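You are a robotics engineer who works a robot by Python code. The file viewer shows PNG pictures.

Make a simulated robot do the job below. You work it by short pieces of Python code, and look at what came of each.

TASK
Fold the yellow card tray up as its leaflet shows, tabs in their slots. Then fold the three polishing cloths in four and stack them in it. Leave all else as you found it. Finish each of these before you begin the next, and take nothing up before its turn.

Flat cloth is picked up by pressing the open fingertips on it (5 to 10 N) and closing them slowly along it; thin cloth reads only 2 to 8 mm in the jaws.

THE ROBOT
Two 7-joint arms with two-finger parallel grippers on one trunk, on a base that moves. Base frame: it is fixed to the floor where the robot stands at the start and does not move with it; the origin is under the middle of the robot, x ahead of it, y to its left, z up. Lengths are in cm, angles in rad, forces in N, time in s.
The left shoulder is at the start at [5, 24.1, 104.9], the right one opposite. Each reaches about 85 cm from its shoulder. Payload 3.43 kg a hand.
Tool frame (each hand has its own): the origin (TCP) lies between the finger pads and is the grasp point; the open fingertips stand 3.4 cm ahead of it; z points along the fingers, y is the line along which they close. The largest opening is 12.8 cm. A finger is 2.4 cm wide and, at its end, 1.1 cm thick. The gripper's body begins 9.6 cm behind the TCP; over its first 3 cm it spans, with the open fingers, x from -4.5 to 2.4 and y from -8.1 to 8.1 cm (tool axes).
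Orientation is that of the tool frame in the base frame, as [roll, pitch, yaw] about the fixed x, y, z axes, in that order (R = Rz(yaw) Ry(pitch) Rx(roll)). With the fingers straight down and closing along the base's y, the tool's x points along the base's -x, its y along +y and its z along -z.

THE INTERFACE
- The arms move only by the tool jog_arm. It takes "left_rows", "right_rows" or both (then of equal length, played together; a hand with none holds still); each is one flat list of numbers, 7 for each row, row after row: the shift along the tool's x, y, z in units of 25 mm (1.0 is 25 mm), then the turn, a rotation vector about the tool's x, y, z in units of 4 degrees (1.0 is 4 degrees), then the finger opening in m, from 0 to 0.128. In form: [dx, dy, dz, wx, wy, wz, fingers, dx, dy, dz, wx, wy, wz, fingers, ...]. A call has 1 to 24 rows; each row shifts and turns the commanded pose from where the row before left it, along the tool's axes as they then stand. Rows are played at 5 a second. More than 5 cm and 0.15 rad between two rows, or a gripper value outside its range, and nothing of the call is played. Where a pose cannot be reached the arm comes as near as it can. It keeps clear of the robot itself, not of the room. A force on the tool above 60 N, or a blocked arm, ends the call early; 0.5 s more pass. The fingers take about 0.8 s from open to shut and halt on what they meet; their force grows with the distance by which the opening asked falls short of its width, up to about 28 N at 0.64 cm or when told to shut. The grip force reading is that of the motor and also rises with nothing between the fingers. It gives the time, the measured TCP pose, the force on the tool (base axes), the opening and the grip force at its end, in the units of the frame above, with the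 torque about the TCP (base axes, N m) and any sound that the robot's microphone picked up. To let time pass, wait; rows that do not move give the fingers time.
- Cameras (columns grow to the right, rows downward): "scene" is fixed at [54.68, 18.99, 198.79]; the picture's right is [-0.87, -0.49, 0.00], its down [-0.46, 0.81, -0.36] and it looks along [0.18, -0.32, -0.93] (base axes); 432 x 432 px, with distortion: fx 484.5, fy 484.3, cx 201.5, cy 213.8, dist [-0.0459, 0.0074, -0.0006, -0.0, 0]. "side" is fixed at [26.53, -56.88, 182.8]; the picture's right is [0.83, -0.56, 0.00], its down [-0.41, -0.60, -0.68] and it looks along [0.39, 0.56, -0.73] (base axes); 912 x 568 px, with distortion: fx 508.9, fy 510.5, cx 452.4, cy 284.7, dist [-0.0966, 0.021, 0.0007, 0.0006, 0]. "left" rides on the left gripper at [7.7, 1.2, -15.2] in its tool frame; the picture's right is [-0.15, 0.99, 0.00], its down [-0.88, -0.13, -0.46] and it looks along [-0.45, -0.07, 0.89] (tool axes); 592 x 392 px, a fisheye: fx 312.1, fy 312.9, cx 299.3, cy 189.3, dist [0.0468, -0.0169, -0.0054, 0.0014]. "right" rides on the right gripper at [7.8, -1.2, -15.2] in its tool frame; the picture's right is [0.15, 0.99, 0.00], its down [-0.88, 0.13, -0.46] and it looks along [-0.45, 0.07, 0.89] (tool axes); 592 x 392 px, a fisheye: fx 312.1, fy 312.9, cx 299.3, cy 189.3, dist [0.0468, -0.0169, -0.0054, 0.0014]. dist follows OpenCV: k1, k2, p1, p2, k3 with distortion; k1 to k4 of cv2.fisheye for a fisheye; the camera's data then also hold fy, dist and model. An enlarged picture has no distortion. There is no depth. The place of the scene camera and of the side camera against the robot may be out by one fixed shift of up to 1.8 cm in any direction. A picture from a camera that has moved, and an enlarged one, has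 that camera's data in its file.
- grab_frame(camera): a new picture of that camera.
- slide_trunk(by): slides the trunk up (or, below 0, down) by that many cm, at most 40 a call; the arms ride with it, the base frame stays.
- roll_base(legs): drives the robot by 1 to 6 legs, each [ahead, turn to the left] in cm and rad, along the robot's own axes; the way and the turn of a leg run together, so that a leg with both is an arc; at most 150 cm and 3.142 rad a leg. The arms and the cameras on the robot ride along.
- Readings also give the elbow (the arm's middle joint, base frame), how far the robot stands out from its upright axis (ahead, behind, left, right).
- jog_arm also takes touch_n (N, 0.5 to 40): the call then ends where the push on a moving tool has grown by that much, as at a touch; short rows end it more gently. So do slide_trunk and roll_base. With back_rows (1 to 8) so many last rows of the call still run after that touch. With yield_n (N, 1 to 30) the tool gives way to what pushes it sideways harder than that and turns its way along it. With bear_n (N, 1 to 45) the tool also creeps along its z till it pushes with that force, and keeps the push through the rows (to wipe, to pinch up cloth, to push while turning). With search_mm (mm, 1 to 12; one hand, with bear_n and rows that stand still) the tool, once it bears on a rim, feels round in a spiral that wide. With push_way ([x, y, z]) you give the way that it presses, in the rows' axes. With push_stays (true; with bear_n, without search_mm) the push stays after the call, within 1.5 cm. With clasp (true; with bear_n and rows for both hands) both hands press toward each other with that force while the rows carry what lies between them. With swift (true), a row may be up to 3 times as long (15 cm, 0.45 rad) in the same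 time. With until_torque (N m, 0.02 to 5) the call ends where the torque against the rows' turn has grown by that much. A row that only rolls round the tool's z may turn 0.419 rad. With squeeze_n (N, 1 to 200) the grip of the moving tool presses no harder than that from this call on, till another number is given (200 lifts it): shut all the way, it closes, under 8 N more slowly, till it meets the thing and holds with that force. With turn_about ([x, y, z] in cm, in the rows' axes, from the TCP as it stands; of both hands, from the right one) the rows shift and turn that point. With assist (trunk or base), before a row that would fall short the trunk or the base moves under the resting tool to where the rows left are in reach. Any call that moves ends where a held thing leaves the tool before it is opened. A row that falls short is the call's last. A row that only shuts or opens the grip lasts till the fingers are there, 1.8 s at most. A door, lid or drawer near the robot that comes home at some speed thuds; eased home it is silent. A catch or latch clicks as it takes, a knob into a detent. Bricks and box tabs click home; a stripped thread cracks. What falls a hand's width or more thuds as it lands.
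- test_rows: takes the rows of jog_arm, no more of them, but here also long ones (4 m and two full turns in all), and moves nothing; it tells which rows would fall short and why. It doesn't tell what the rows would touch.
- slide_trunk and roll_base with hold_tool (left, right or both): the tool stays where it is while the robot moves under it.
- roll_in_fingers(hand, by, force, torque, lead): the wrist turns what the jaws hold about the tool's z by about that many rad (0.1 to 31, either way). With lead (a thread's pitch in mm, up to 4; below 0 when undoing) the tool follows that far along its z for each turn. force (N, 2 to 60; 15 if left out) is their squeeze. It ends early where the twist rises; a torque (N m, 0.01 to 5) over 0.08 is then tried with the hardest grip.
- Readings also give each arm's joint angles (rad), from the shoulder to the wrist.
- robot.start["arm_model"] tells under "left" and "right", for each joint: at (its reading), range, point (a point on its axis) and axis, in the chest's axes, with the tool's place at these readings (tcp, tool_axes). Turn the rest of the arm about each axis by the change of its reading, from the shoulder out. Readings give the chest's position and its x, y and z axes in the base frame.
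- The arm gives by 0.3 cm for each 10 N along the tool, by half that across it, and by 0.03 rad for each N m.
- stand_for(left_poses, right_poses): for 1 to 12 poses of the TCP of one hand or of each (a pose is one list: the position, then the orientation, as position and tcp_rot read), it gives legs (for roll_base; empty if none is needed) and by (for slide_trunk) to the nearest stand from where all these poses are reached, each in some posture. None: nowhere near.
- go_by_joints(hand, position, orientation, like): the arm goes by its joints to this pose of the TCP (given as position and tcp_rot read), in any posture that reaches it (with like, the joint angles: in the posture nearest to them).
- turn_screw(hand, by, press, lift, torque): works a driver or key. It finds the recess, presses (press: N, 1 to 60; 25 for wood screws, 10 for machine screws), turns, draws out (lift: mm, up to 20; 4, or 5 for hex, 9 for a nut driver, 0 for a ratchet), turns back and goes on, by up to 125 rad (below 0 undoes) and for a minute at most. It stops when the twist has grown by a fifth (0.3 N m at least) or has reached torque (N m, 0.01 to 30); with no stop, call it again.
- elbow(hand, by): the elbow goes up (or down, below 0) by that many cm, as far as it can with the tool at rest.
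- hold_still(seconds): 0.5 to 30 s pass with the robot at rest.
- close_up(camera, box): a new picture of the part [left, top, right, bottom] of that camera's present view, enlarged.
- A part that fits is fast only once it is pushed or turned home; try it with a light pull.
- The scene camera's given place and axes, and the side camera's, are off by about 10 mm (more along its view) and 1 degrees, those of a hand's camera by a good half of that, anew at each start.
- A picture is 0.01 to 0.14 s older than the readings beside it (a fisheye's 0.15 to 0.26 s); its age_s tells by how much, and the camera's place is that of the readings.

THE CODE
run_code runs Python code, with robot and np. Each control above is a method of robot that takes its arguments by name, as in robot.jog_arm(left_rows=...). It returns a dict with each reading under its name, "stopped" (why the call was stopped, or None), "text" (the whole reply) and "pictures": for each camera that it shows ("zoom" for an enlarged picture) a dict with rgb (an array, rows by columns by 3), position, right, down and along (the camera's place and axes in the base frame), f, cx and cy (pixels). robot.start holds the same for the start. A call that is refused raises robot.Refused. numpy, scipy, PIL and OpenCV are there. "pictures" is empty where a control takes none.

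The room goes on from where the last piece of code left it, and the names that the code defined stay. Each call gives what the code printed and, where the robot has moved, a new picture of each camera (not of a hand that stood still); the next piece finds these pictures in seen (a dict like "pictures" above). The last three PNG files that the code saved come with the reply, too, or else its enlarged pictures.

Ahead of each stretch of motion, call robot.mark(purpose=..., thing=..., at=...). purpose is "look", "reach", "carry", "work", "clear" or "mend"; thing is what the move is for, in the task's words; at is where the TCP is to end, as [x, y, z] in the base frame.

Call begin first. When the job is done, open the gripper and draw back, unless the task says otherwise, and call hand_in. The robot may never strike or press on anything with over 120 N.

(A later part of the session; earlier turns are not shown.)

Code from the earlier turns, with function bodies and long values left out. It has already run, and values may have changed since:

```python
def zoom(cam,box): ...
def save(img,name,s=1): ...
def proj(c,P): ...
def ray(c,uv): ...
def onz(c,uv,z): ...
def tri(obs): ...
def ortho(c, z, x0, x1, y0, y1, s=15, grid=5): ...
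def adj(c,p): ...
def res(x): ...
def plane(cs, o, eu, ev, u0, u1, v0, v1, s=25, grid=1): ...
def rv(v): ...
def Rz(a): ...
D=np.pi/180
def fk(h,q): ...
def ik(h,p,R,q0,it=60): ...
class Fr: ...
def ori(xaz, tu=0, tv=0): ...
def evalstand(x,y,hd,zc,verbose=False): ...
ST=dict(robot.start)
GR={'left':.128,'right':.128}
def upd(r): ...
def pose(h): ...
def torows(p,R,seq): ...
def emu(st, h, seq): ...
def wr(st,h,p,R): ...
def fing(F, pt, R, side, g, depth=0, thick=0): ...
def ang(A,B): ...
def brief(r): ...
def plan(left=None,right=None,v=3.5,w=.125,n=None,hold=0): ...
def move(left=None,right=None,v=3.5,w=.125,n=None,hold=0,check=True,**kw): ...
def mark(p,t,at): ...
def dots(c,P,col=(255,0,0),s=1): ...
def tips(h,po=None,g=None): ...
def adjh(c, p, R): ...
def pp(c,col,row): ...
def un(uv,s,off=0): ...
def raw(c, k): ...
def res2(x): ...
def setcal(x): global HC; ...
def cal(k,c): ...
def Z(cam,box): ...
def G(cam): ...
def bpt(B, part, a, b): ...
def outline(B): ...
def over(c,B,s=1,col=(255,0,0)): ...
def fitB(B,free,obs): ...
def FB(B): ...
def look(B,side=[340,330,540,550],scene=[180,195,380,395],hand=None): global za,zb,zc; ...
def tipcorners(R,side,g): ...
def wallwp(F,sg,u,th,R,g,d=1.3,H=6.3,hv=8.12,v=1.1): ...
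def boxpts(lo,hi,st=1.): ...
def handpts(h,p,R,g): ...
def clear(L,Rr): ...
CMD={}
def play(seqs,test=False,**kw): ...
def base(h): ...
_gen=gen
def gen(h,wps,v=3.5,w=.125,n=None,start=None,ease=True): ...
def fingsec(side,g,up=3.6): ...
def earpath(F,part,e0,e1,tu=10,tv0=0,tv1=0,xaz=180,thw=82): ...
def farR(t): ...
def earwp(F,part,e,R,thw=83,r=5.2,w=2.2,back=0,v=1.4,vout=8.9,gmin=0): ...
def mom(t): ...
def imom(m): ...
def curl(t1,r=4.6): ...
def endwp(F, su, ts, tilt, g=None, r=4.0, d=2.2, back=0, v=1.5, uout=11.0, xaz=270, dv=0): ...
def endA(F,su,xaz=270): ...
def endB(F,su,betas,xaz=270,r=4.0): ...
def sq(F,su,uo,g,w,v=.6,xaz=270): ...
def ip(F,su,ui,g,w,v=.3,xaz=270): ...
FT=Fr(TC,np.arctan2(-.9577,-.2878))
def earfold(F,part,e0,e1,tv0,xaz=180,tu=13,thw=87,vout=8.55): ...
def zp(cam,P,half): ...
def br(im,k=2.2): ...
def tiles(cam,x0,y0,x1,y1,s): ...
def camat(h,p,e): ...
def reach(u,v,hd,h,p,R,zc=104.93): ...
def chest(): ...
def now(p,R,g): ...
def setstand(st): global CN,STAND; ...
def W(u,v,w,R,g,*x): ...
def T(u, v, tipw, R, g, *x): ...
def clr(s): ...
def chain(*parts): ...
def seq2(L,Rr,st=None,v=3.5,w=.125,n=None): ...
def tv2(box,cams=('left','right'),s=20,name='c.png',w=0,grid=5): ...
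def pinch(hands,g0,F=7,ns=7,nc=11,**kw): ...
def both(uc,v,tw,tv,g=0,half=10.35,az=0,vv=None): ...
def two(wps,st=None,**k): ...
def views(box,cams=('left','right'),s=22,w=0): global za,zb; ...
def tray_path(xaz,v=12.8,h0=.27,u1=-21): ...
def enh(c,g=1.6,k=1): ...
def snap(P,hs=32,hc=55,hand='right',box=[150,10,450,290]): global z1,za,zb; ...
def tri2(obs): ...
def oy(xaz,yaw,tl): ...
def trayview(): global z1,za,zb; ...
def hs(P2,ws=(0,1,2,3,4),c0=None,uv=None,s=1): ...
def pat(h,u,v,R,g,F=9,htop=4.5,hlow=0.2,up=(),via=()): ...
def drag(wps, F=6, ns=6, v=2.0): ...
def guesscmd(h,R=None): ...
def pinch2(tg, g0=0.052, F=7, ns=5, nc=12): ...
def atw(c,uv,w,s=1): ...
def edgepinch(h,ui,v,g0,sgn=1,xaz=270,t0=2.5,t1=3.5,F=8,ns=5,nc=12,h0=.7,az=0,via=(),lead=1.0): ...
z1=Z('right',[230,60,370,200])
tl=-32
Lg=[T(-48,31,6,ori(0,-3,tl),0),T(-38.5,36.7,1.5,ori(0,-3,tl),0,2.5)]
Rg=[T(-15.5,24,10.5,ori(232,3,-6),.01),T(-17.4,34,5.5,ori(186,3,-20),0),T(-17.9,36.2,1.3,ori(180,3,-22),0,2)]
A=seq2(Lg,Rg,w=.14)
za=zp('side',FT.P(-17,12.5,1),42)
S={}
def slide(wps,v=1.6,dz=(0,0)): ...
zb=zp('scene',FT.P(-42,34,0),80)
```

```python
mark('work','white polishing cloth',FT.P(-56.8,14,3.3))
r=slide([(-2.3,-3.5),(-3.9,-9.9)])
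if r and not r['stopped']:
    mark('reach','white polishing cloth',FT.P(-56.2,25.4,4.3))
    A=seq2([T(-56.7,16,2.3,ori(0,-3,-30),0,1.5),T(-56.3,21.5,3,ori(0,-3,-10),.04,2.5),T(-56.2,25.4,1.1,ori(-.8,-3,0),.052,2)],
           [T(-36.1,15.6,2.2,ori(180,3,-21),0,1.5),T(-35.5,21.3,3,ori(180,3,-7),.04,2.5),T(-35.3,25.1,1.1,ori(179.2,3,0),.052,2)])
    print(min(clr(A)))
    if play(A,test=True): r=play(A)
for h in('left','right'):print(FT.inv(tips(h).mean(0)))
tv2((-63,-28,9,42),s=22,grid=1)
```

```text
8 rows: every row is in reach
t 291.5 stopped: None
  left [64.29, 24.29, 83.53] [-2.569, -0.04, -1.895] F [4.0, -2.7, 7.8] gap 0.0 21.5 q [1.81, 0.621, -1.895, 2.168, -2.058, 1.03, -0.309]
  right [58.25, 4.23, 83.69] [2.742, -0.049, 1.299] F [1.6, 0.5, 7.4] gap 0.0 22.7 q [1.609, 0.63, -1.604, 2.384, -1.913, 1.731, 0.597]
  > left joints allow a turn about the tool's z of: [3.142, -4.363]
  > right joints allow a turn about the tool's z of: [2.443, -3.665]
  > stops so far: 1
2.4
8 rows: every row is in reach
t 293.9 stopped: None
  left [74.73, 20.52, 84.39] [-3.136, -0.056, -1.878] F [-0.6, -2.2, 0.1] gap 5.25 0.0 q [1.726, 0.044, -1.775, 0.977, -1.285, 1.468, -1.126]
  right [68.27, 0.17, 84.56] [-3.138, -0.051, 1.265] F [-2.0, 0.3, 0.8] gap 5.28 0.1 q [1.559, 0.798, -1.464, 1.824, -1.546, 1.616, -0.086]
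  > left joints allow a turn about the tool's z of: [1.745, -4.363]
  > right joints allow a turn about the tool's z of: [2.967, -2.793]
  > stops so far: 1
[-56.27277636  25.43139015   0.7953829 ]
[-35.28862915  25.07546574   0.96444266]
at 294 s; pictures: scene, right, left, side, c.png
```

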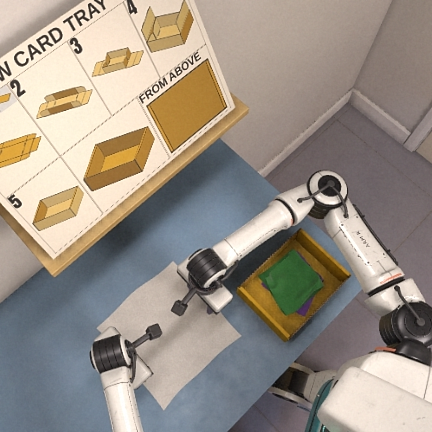

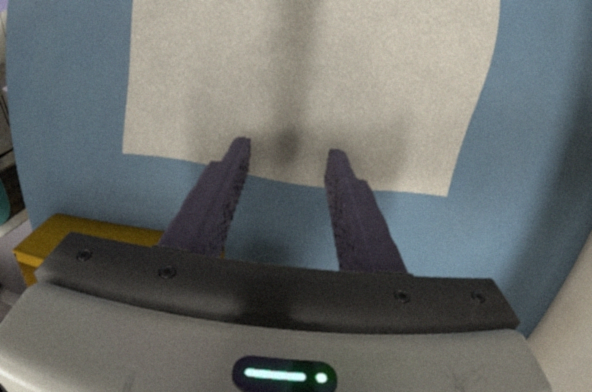

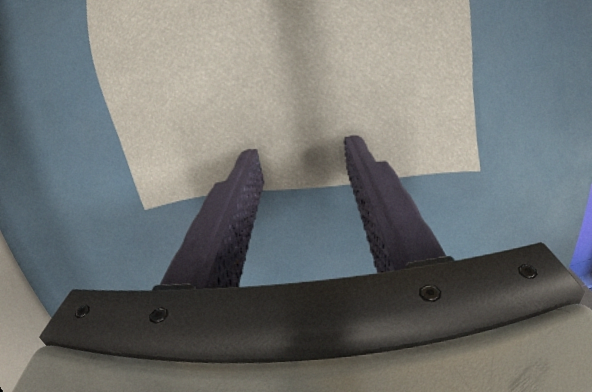

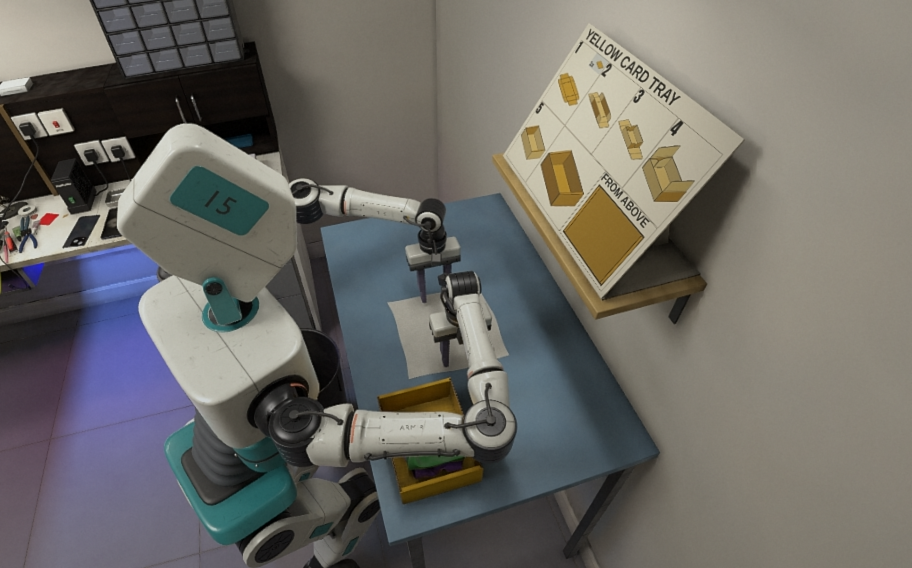

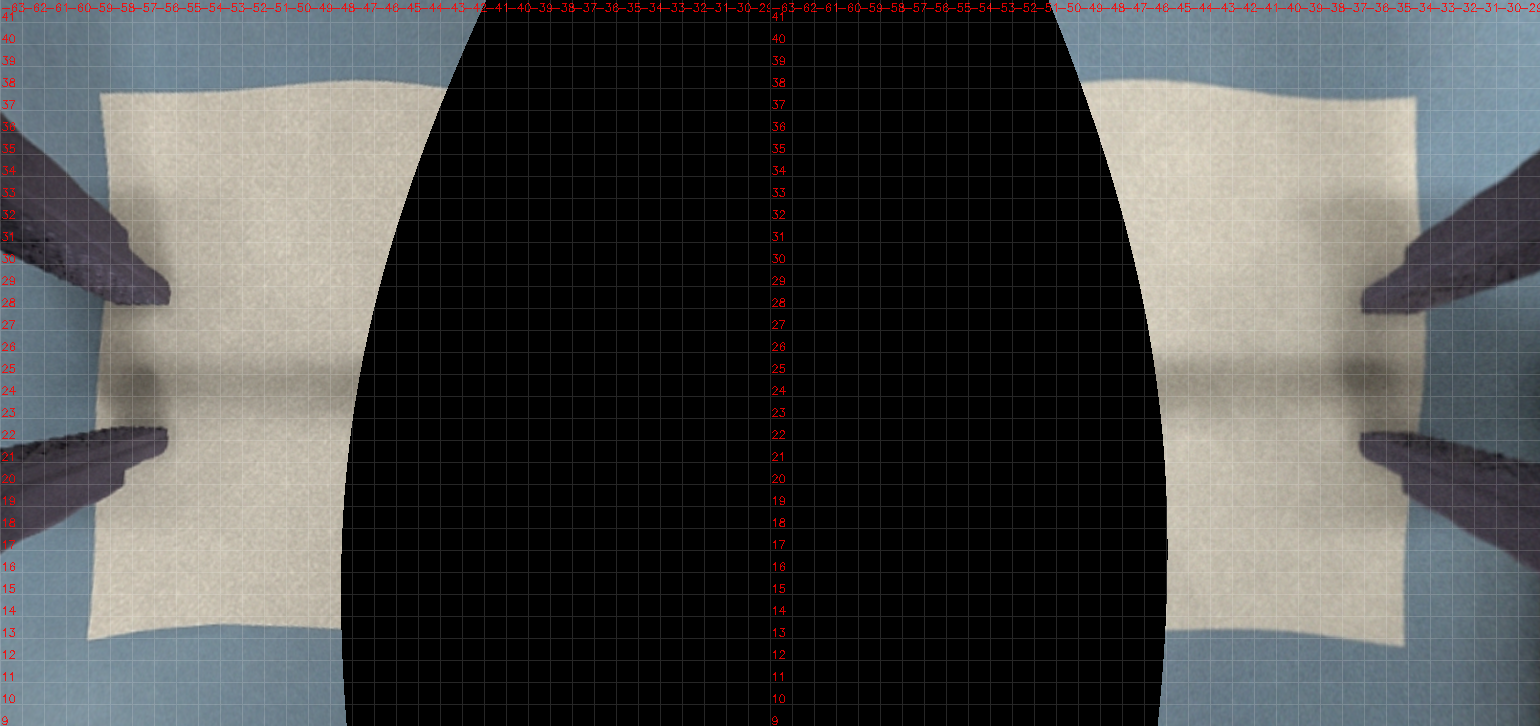

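```python
mark('reach','white polishing cloth',FT.P(-56.3,25.5,3.4))
r=pinch2({'left':(0,.12,-.1),'right':(-.1,.08,-.2)},ns=4)
for h in('left','right'):print(FT.inv(tips(h).mean(0)))
tv2((-63,-28,9,42),s=22,grid=1)
```

```text
t 305.7 stopped: None
  left [74.83, 20.38, 83.57] [-3.135, -0.049, -1.881] F [1.7, -1.0, 5.7] gap 0.21 27.9 q [1.712, 0.035, -1.78, 0.969, -1.297, 1.457, -1.127]
  right [68.37, 0.34, 83.61] [3.138, -0.056, 1.265] F [-3.8, 3.1, 7.7] gap 0.21 27.5 q [1.536, 0.796, -1.47, 1.824, -1.573, 1.597, -0.084]
  > left joints allow a turn about the tool's z of: [1.745, -4.189]
  > right joints allow a turn about the tool's z of: [2.967, -2.793]
  > stops so far: 1
[-5.61911335e+01  2.55707129e+01 -2.58453183e-02]
[-3.54968515e+01  2.51469724e+01  1.53517147e-02]
at 306 s; pictures: scene, right, left, side, c.png
```

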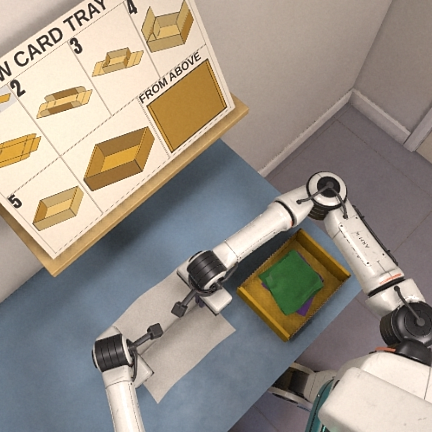

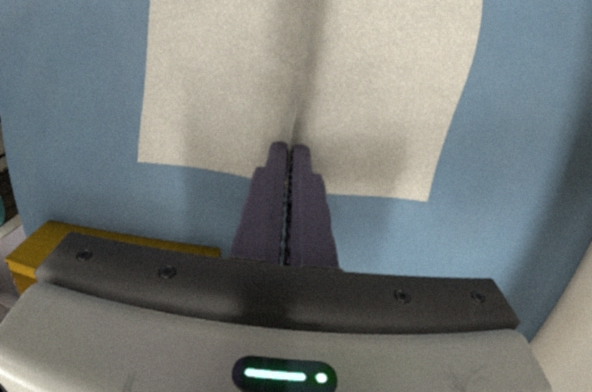

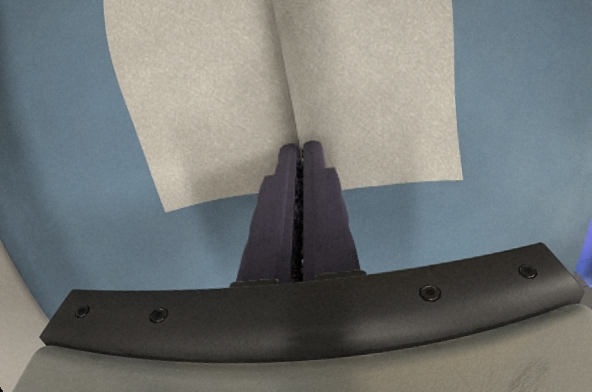

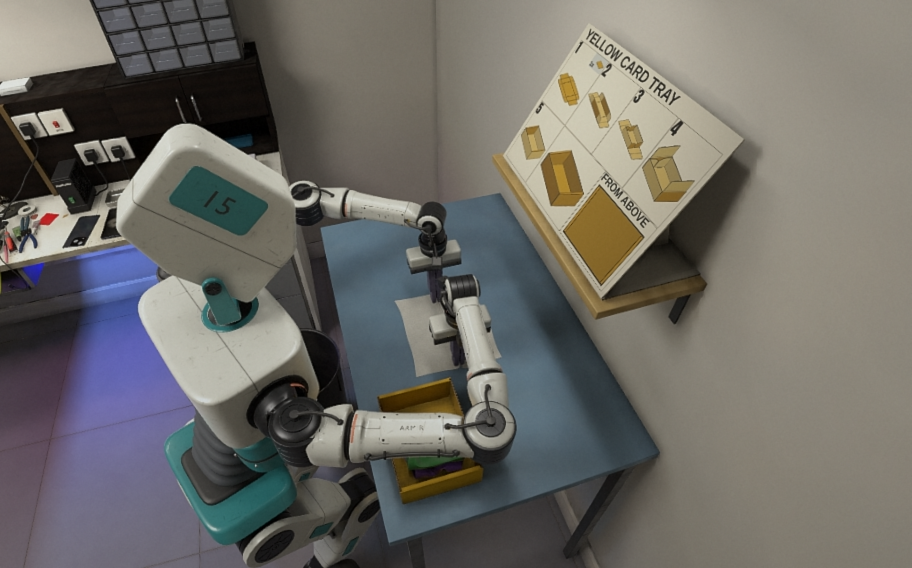

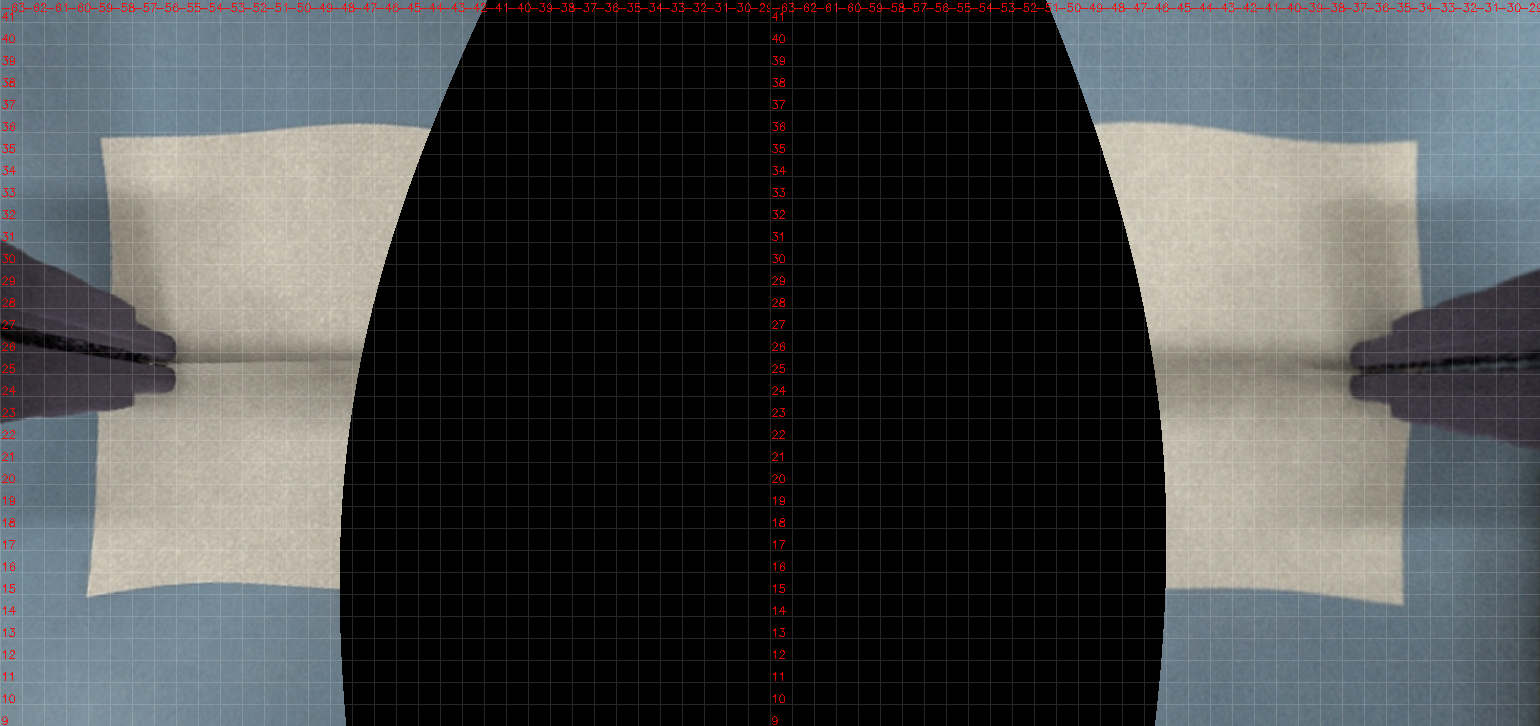

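```python
for h in('left','right'):CMD[h]=guesscmd(h)
hf=10.38
B=two([both(-45.85,25.4,1.5,0,az=-1.2,vv=1,half=hf),both(-45.9,25.8,7,-6,az=-.9,vv=2,half=hf),both(-46,27.3,11.5,-13,az=-.3,vv=1.8,half=hf),both(-46,27.2,12.4,-15,vv=.8,half=hf),
       both(-46,25,10,-17,vv=1.5,half=hf),both(-46,19.5,4.6,-20,vv=2,half=hf),both(-46,14.8,1.4,-24,vv=1.6,half=hf)])
print(min(clr(B)))
mark('work','white polishing cloth',B['left'][-1][0])
if play(B,test=True): r=play(B)
for h in('left','right'):print(FT.inv(tips(h).mean(0)))
views((-63,-29,7,31),cams=('scene','left','right'),s=17)
```

```text
2.6
19 rows: every row is in reach
t 310.0 stopped: None
  left [63.28, 24.02, 84.48] [-2.728, -0.054, -1.883] F [0.6, -1.5, -0.8] gap 0.21 27.4 q [1.866, 0.571, -1.859, 2.079, -1.766, 1.093, -0.447]
  right [57.09, 3.82, 84.71] [2.733, -0.049, 1.3] F [-0.6, 1.6, 0.1] gap 0.21 28.8 q [1.621, 0.628, -1.566, 2.431, -1.874, 1.773, 0.632]
  > left joints allow a turn about the tool's z of: [2.618, -3.491]
  > right joints allow a turn about the tool's z of: [2.443, -3.665]
  > stops so far: 1
[-56.32427185  14.80520566   1.17121646]
[-35.57448325  14.67517769   1.3936299 ]
at 310 s; pictures: scene, right, left, side, a.png, b.png, c.png
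```

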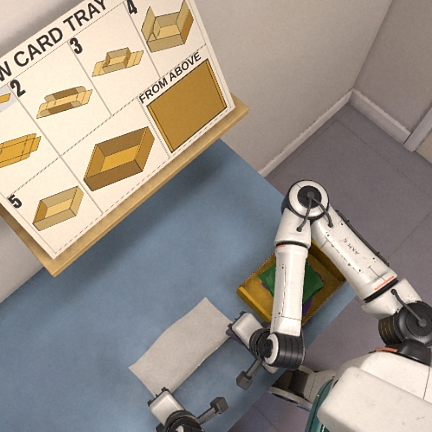

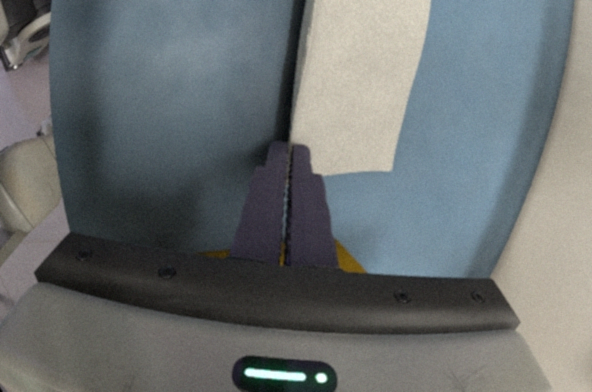

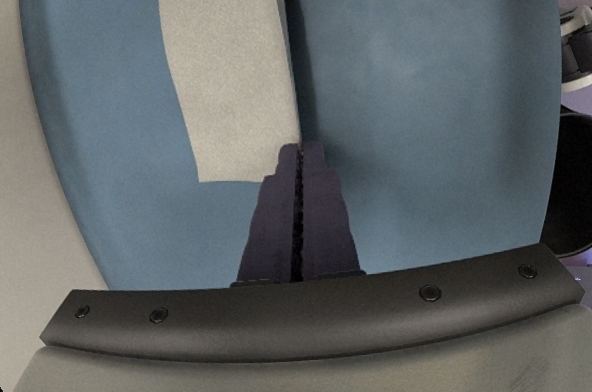

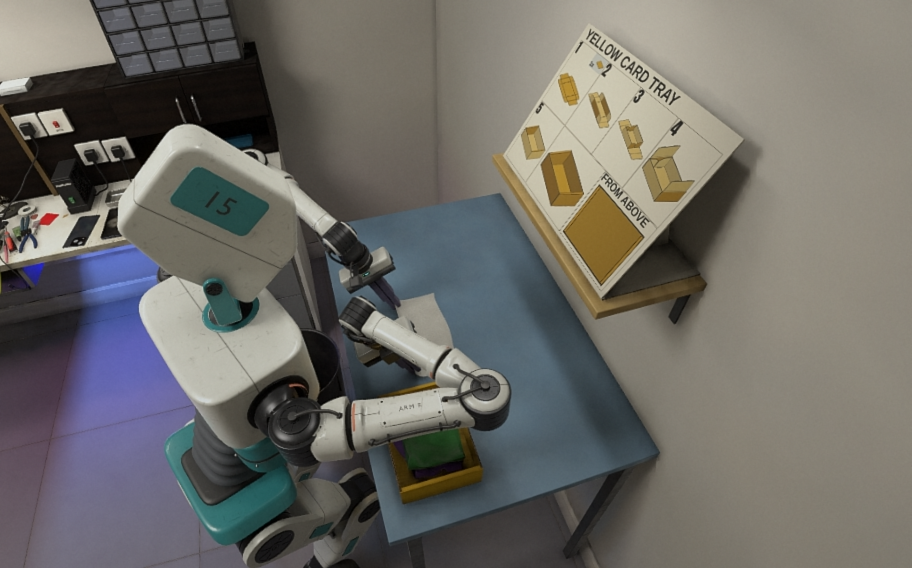

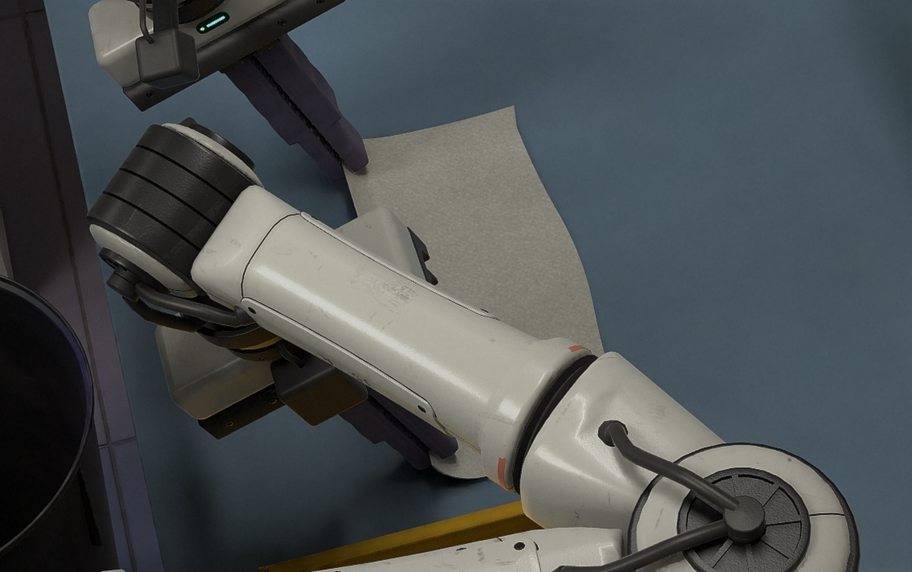

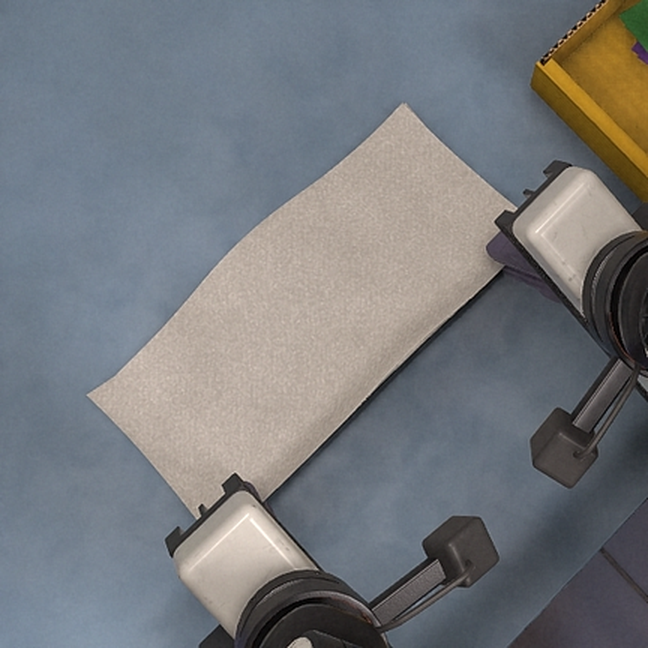

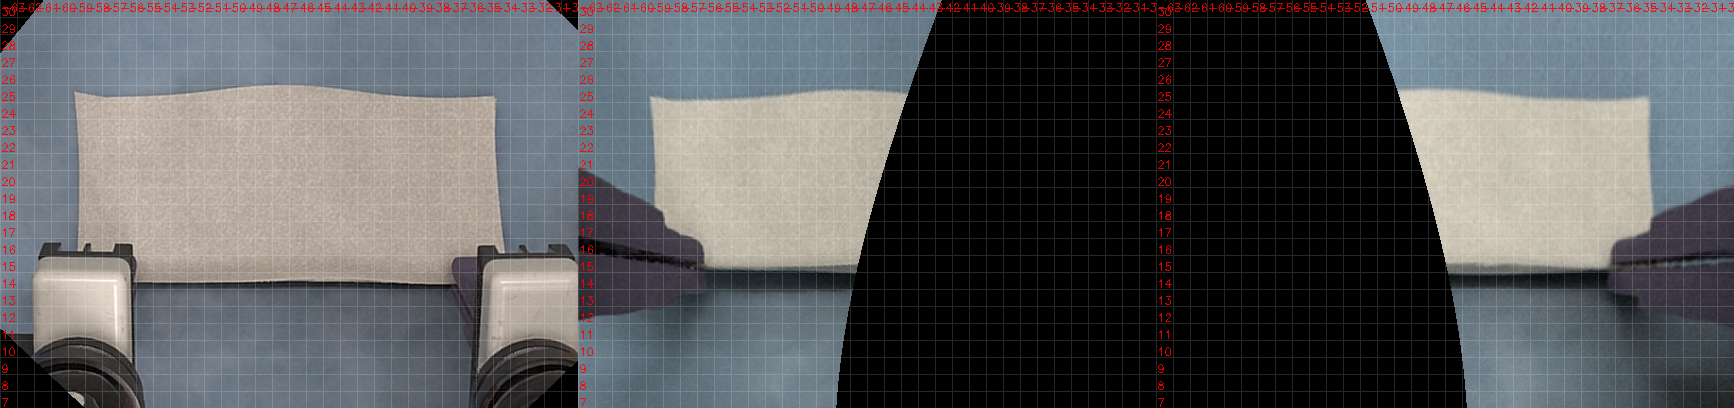

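```python
E=two([both(-46,14.6,1.4,-24,g=.02,half=hf),both(-46,14.1,1.5,-23,g=.024,vv=.6,half=hf),both(-46,11.7,2.0,-19,g=.024,vv=1.3,half=hf)])
E2=seq2([T(-59,11.5,6,ori(0,-4,-15),.028,2.2),T(-83,12,14,ori(0,-5,-12),.09)],[T(-35.6,12.5,5.5,ori(188,3,-13),.028,2.2),T(-35.1,19.3,4,ori(270,2.5),.043)],st=E,w=.14)
print(min(clr(E2)),clear(E2['left'][-1],T(-54,19.5,1.9,ori(270,-22),0)),clear(E2['left'][-1],T(-59.5,19.5,1.2,ori(270,0),0.04)))
mark('clear','white polishing cloth',E2['right'][-1][0])
if play(chain(E,E2),test=True): r=play(chain(E,E2))
zb=zp('scene',FT.P(-46,19,0),62)
tv2((-62,-28,9,30),cams=(zb,'right'),s=24,grid=1)
za=zp('side',FT.P(-40,19,0),30);save(enh(za,1.3,.7),'a.png')
```

```text
3.2 8.6 12.8
18 rows: every row is in reach
t 314.2 stopped: None
  left [68.84, 50.32, 97.28] [-2.927, -0.086, -1.882] F [0.9, -0.8, 0.4] gap 8.97 0.0 q [2.005, 0.901, -1.747, 1.424, -1.258, 1.555, -1.494]
  right [62.71, 1.74, 87.37] [3.107, 0.003, 2.85] F [-1.6, 2.1, -0.3] gap 4.41 0.0 q [1.614, 0.794, -1.431, 2.011, -1.477, 1.677, -1.473]
  > left joints allow a turn about the tool's z of: [1.396, -4.712]
  > right joints allow a turn about the tool's z of: [4.538, -1.396]
  > stops so far: 1
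at 314 s; pictures: scene, right, left, side, c.png, a.png
```

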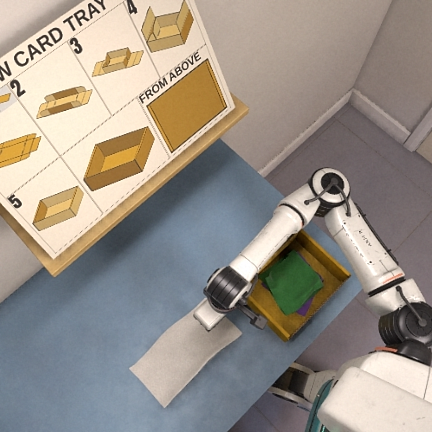

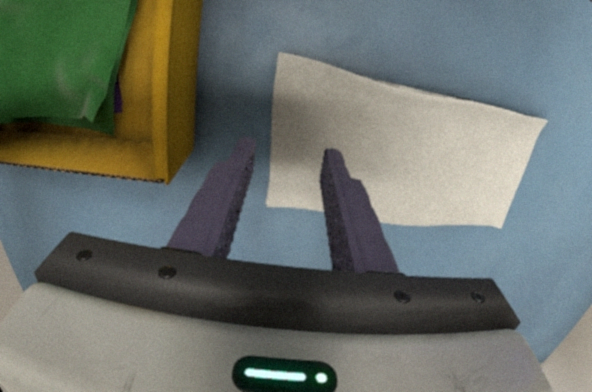

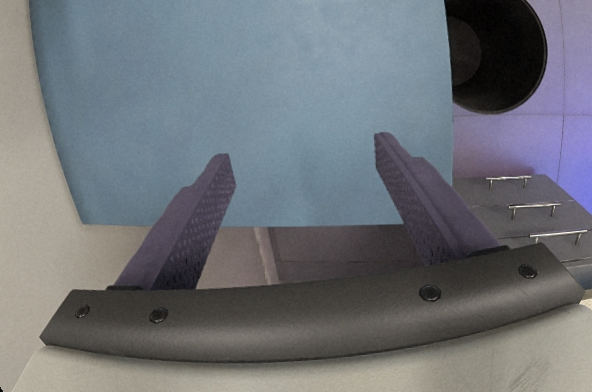

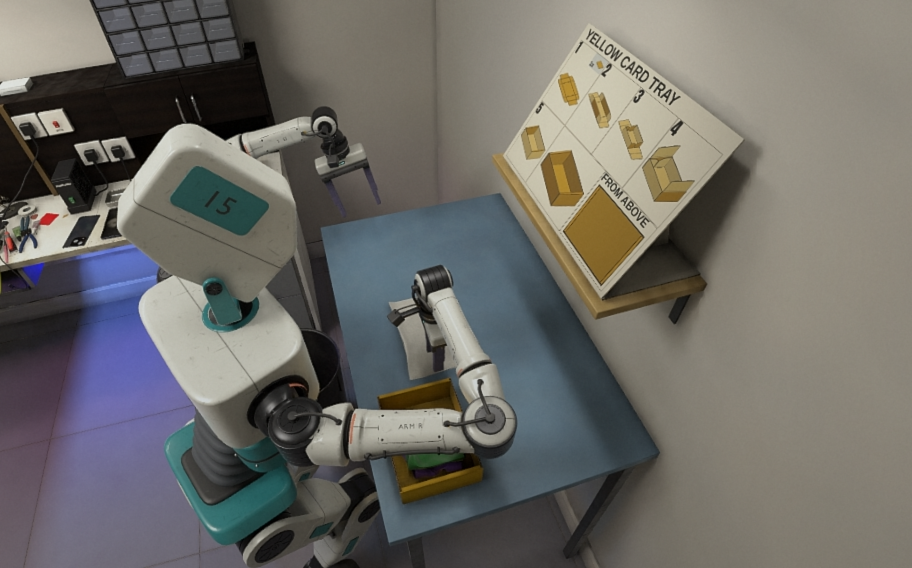

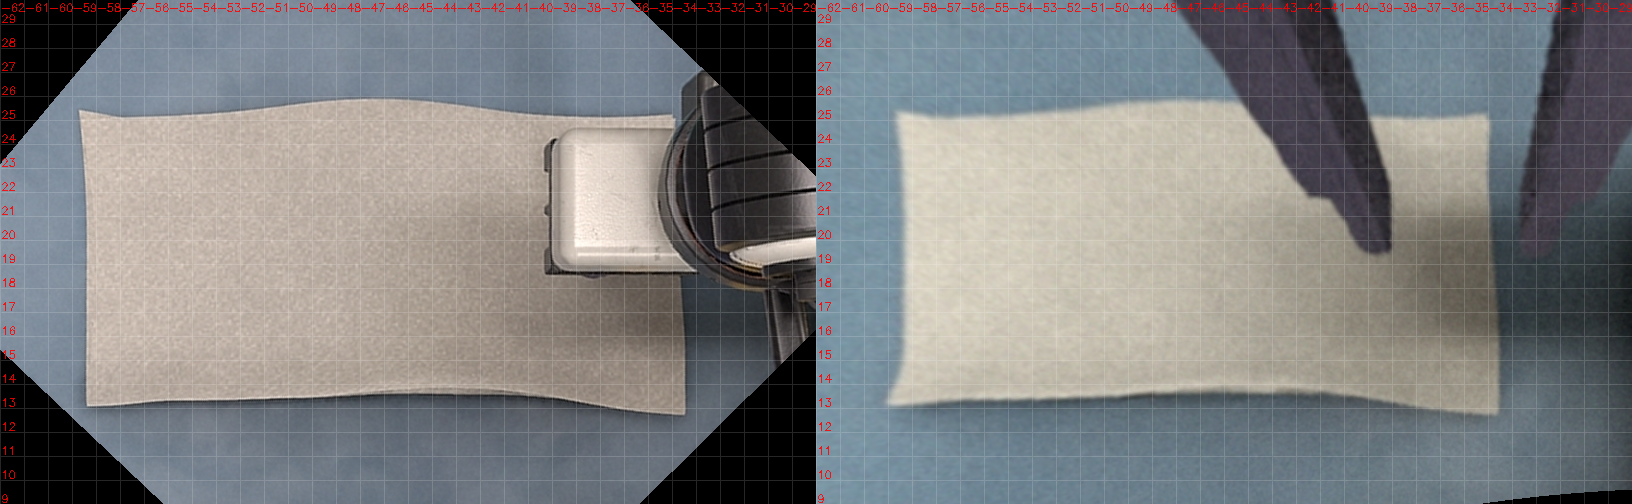

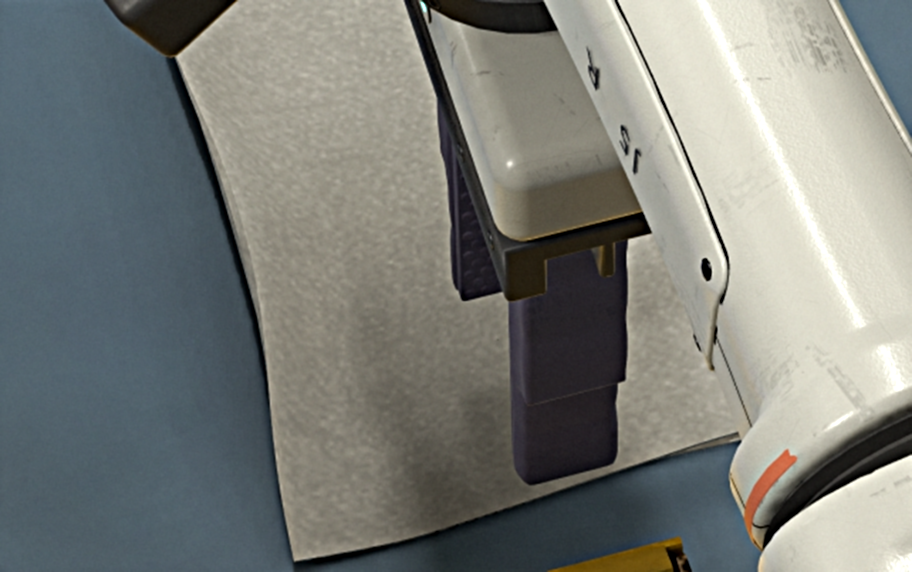

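```python
def edgepinch(h,ui,v,g0,sgn=1,xaz=270,t0=2.5,t1=3.5,F=8,ns=5,nc=12,h0=.7,az=0,via=(),lead=0.):
    e=np.array([np.cos(az*D),np.sin(az*D)])*sgn
    def wp(g,t,hh): 
        c=np.array([ui,v])+e*(g/2-lead*min(1,3*(1-g/g0)));return T(c[0],c[1],hh,Rz(az*D)@ori(xaz,sgn*t),g/100)
    r=move(**{h:list(via)+[wp(g0,t0,h0+2.6)+(2.5,),wp(g0,t0,h0)+(1.5,)]})
    if r is None or r['stopped']:return r
    s=[wp(g0,t0,h0)]*ns+[wp(g0*(1-k/nc),t0+(t1-t0)*k/nc,h0-.04*k/nc) for k in range(1,nc+1)]
    s+=[s[-1]]*3
    r=upd(robot.jog_arm(**{h+'_rows':torows(*s[0][:2],s)},bear_n=F));brief(r);GR[h]=0
    if r[h+'_finger_force']<15:
        r=upd(robot.jog_arm(**{h+'_rows':[0,0,0,0,0,0,0]*4},squeeze_n=27));brief(r)
    CMD[h]=guesscmd(h)
    return r
mark('reach','white polishing cloth',FT.P(-37.4,19.2,3.4))
r=edgepinch('right',-37.3,19.2,4.3,ns=6,F=8.5,lead=.15)
print(FT.inv(tips('right').mean(0)))
def snap(P,hs=32,hc=55,hand='right',box=[150,10,450,290],g=1):
    global za,zb,z1
    za=zp('side',P,hs);save(enh(za,1.7*g,.7),'a.png')
    zb=zp('scene',P,hc);save(enh(zb,1.15*g**.5,.7),'b.png',1.7)
    if hand: z1=Z(hand,box);save(enh(z1,1.4*g,.7),'c.png',1.3)
snap(FT.P(-40,19,1),hs=28,hc=62,g=.8)
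```

```text
4 rows: every row is in reach
t 315.4 stopped: None
  left [68.84, 50.33, 97.28] [-2.925, -0.084, -1.88] F [0.8, -0.6, 0.3] gap 8.97 0.0 q [2.005, 0.902, -1.747, 1.426, -1.26, 1.553, -1.492]
  right [62.57, 1.76, 84.17] [3.094, 0.003, 2.85] F [-0.8, 0.3, 1.9] gap 4.41 0.0 q [1.55, 0.812, -1.463, 2.037, -1.55, 1.614, -1.473]
  > right joints allow a turn about the tool's z of: [4.363, -1.396]
  > stops so far: 1
t 319.7 stopped: None
  left [68.81, 50.33, 97.31] [-2.925, -0.084, -1.88] F [0.7, -2.0, 0.0] gap 8.97 0.1 q [2.005, 0.902, -1.747, 1.426, -1.26, 1.553, -1.492]
  right [63.27, 3.95, 83.55] [3.079, 0.004, 2.852] F [-3.1, -2.3, 8.2] gap 0.45 2.6 q [1.532, 0.747, -1.464, 1.988, -1.574, 1.593, -1.459]
  > right joints allow a turn about the tool's z of: [4.363, -1.396]
  > stops so far: 1
t 320.6 stopped: None
  left [68.81, 50.34, 97.3] [-2.925, -0.084, -1.88] F [0.7, -1.9, 0.0] gap 8.97 0.0 q [2.005, 0.902, -1.747, 1.426, -1.26, 1.553, -1.492]
  right [63.27, 3.95, 83.55] [3.079, 0.004, 2.852] F [-3.1, -2.3, 8.2] gap 0.45 2.9 q [1.532, 0.747, -1.464, 1.988, -1.574, 1.593, -1.461]
  > right joints allow a turn about the tool's z of: [4.363, -1.396]
  > stops so far: 1
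[-37.50894609  19.22202189  -0.0433147 ]
at 321 s; pictures: scene, right, side, a.png, b.png, c.png
```

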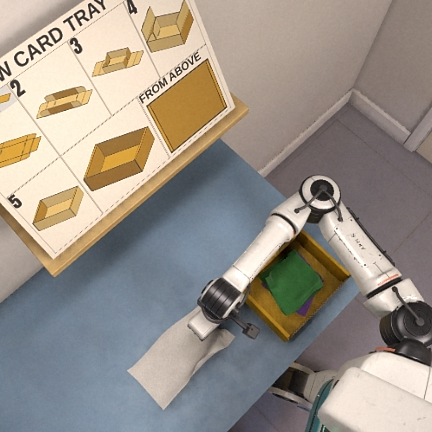

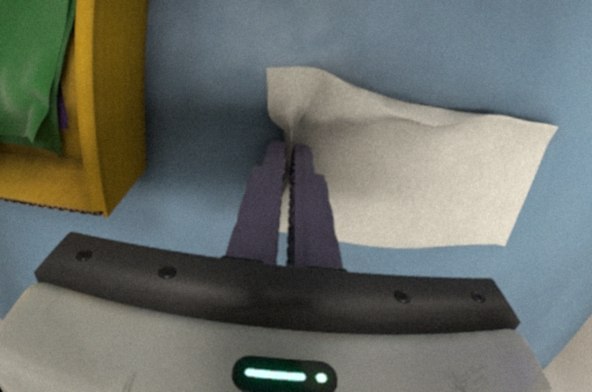

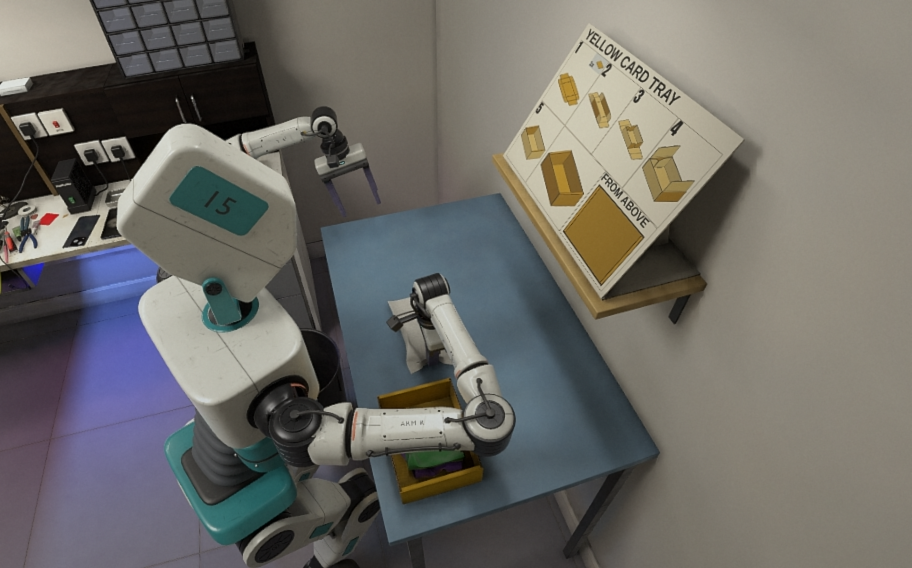

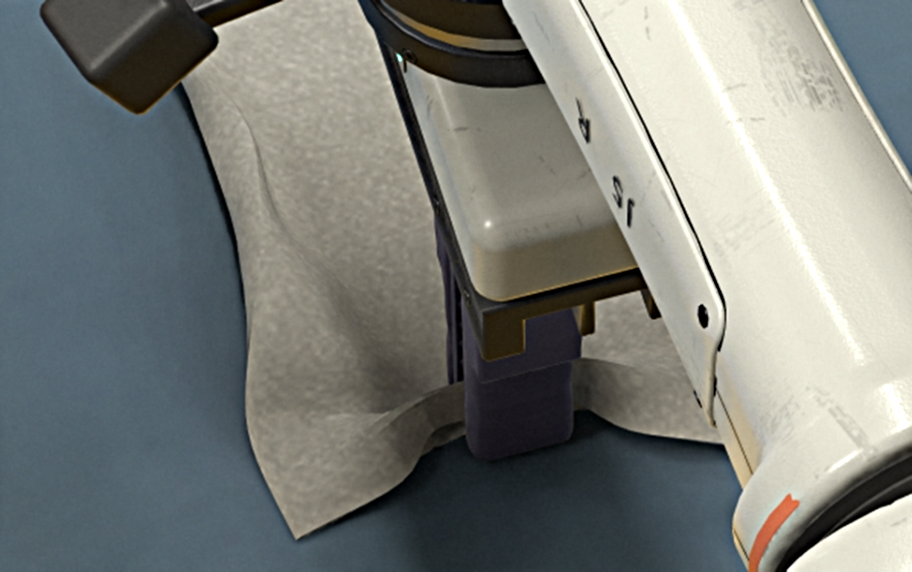

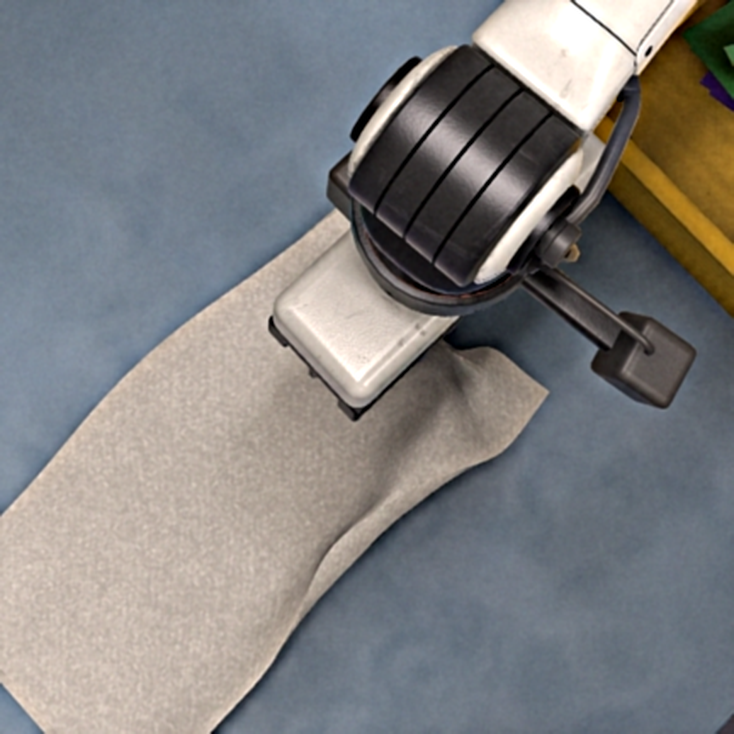

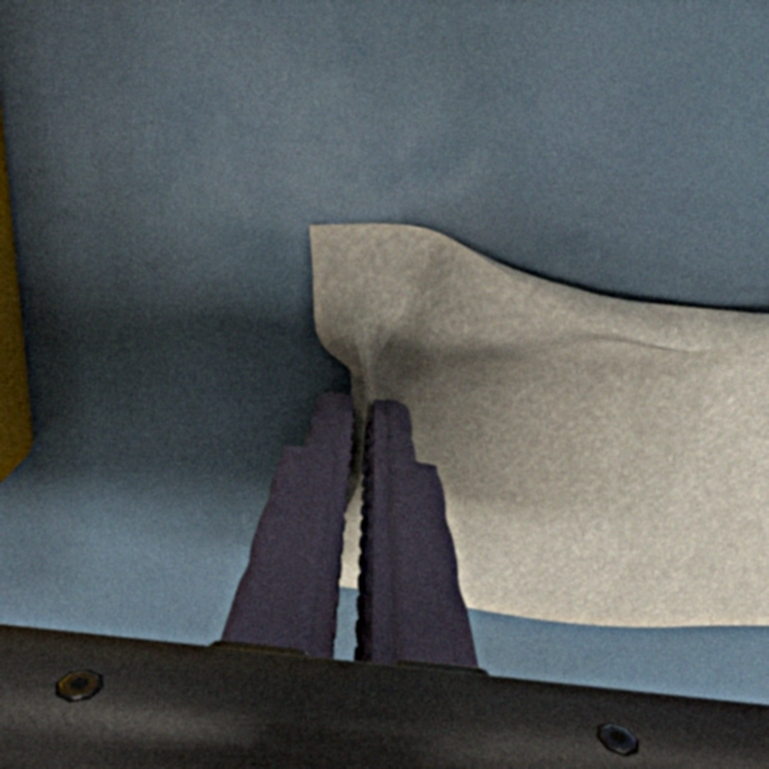

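```python
r=upd(robot.jog_arm(right_rows=[0,0,-.08,0,0,0,0]*2+[0,0,0,0,0,0,0]*4,squeeze_n=25));brief(r);CMD['right']=None
if r['right_finger_force']<15:
    r=upd(robot.jog_arm(right_rows=[0,0,0,0,0,0,0]*5,squeeze_n=22));brief(r)
z2=zp('side',FT.P(-37.5,19.2,1),18);save(enh(z2,1.6,.7),'a.png')
```

```text
t 321.9 stopped: None
  left [68.85, 50.33, 97.29] [-2.925, -0.084, -1.88] F [0.9, -2.2, -0.8] gap 8.97 0.0 q [2.007, 0.901, -1.747, 1.426, -1.26, 1.555, -1.492]
  right [63.2, 3.91, 83.69] [3.079, 0.004, 2.852] F [-1.3, 0.9, 0.3] gap 0.21 25.1 q [1.534, 0.749, -1.463, 1.993, -1.571, 1.595, -1.457]
  > right joints allow a turn about the tool's z of: [4.363, -1.396]
  > stops so far: 1
at 322 s; pictures: scene, side, a.png
```

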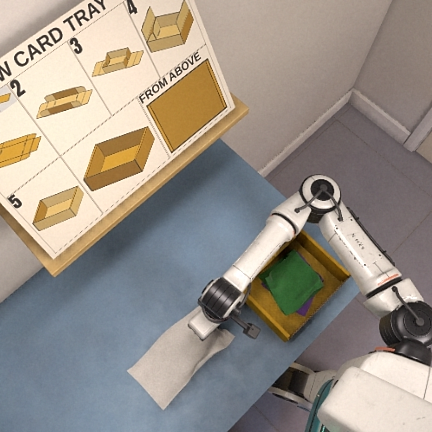

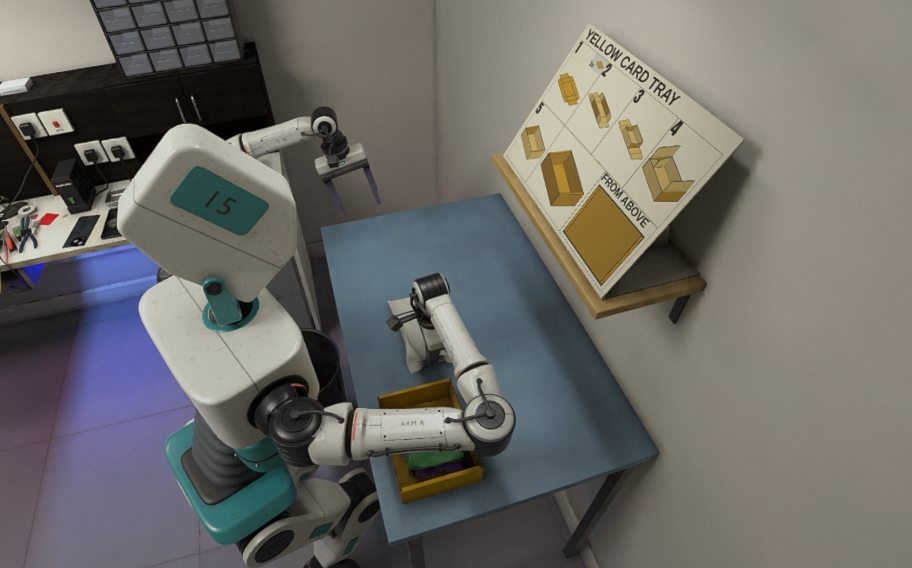

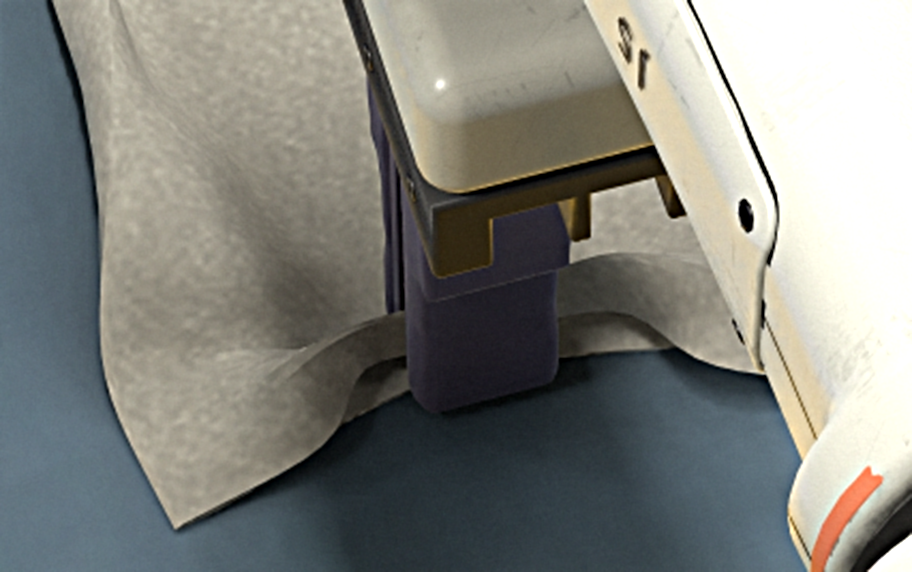

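```python
mark('work','white polishing cloth',FT.P(-37,19.2,8))
r=move(right=[T(-37.2,19.2,1.2,ori(270,4),0,1),T(-36.6,19.2,3,ori(270,5),0,1.5),T(-37.2,19.2,4.6,ori(270,4),0,1.6)])
snap(FT.P(-39,19,3),hs=22,hc=62,g=.85)
```

```text
5 rows: every row is in reach
t 323.2 stopped: None
  left [68.84, 50.34, 97.28] [-2.927, -0.084, -1.88] F [0.5, -2.3, -1.8] gap 8.97 0.0 q [2.005, 0.902, -1.747, 1.426, -1.26, 1.555, -1.492]
  right [63.26, 3.59, 88.02] [3.068, -0.005, 2.852] F [-1.5, -1.2, 1.2] gap 0.21 24.6 q [1.602, 0.756, -1.4, 1.976, -1.475, 1.665, -1.47]
  > right joints allow a turn about the tool's z of: [4.538, -1.396]
  > stops so far: 1
at 323 s; pictures: scene, right, side, a.png, b.png, c.png
```

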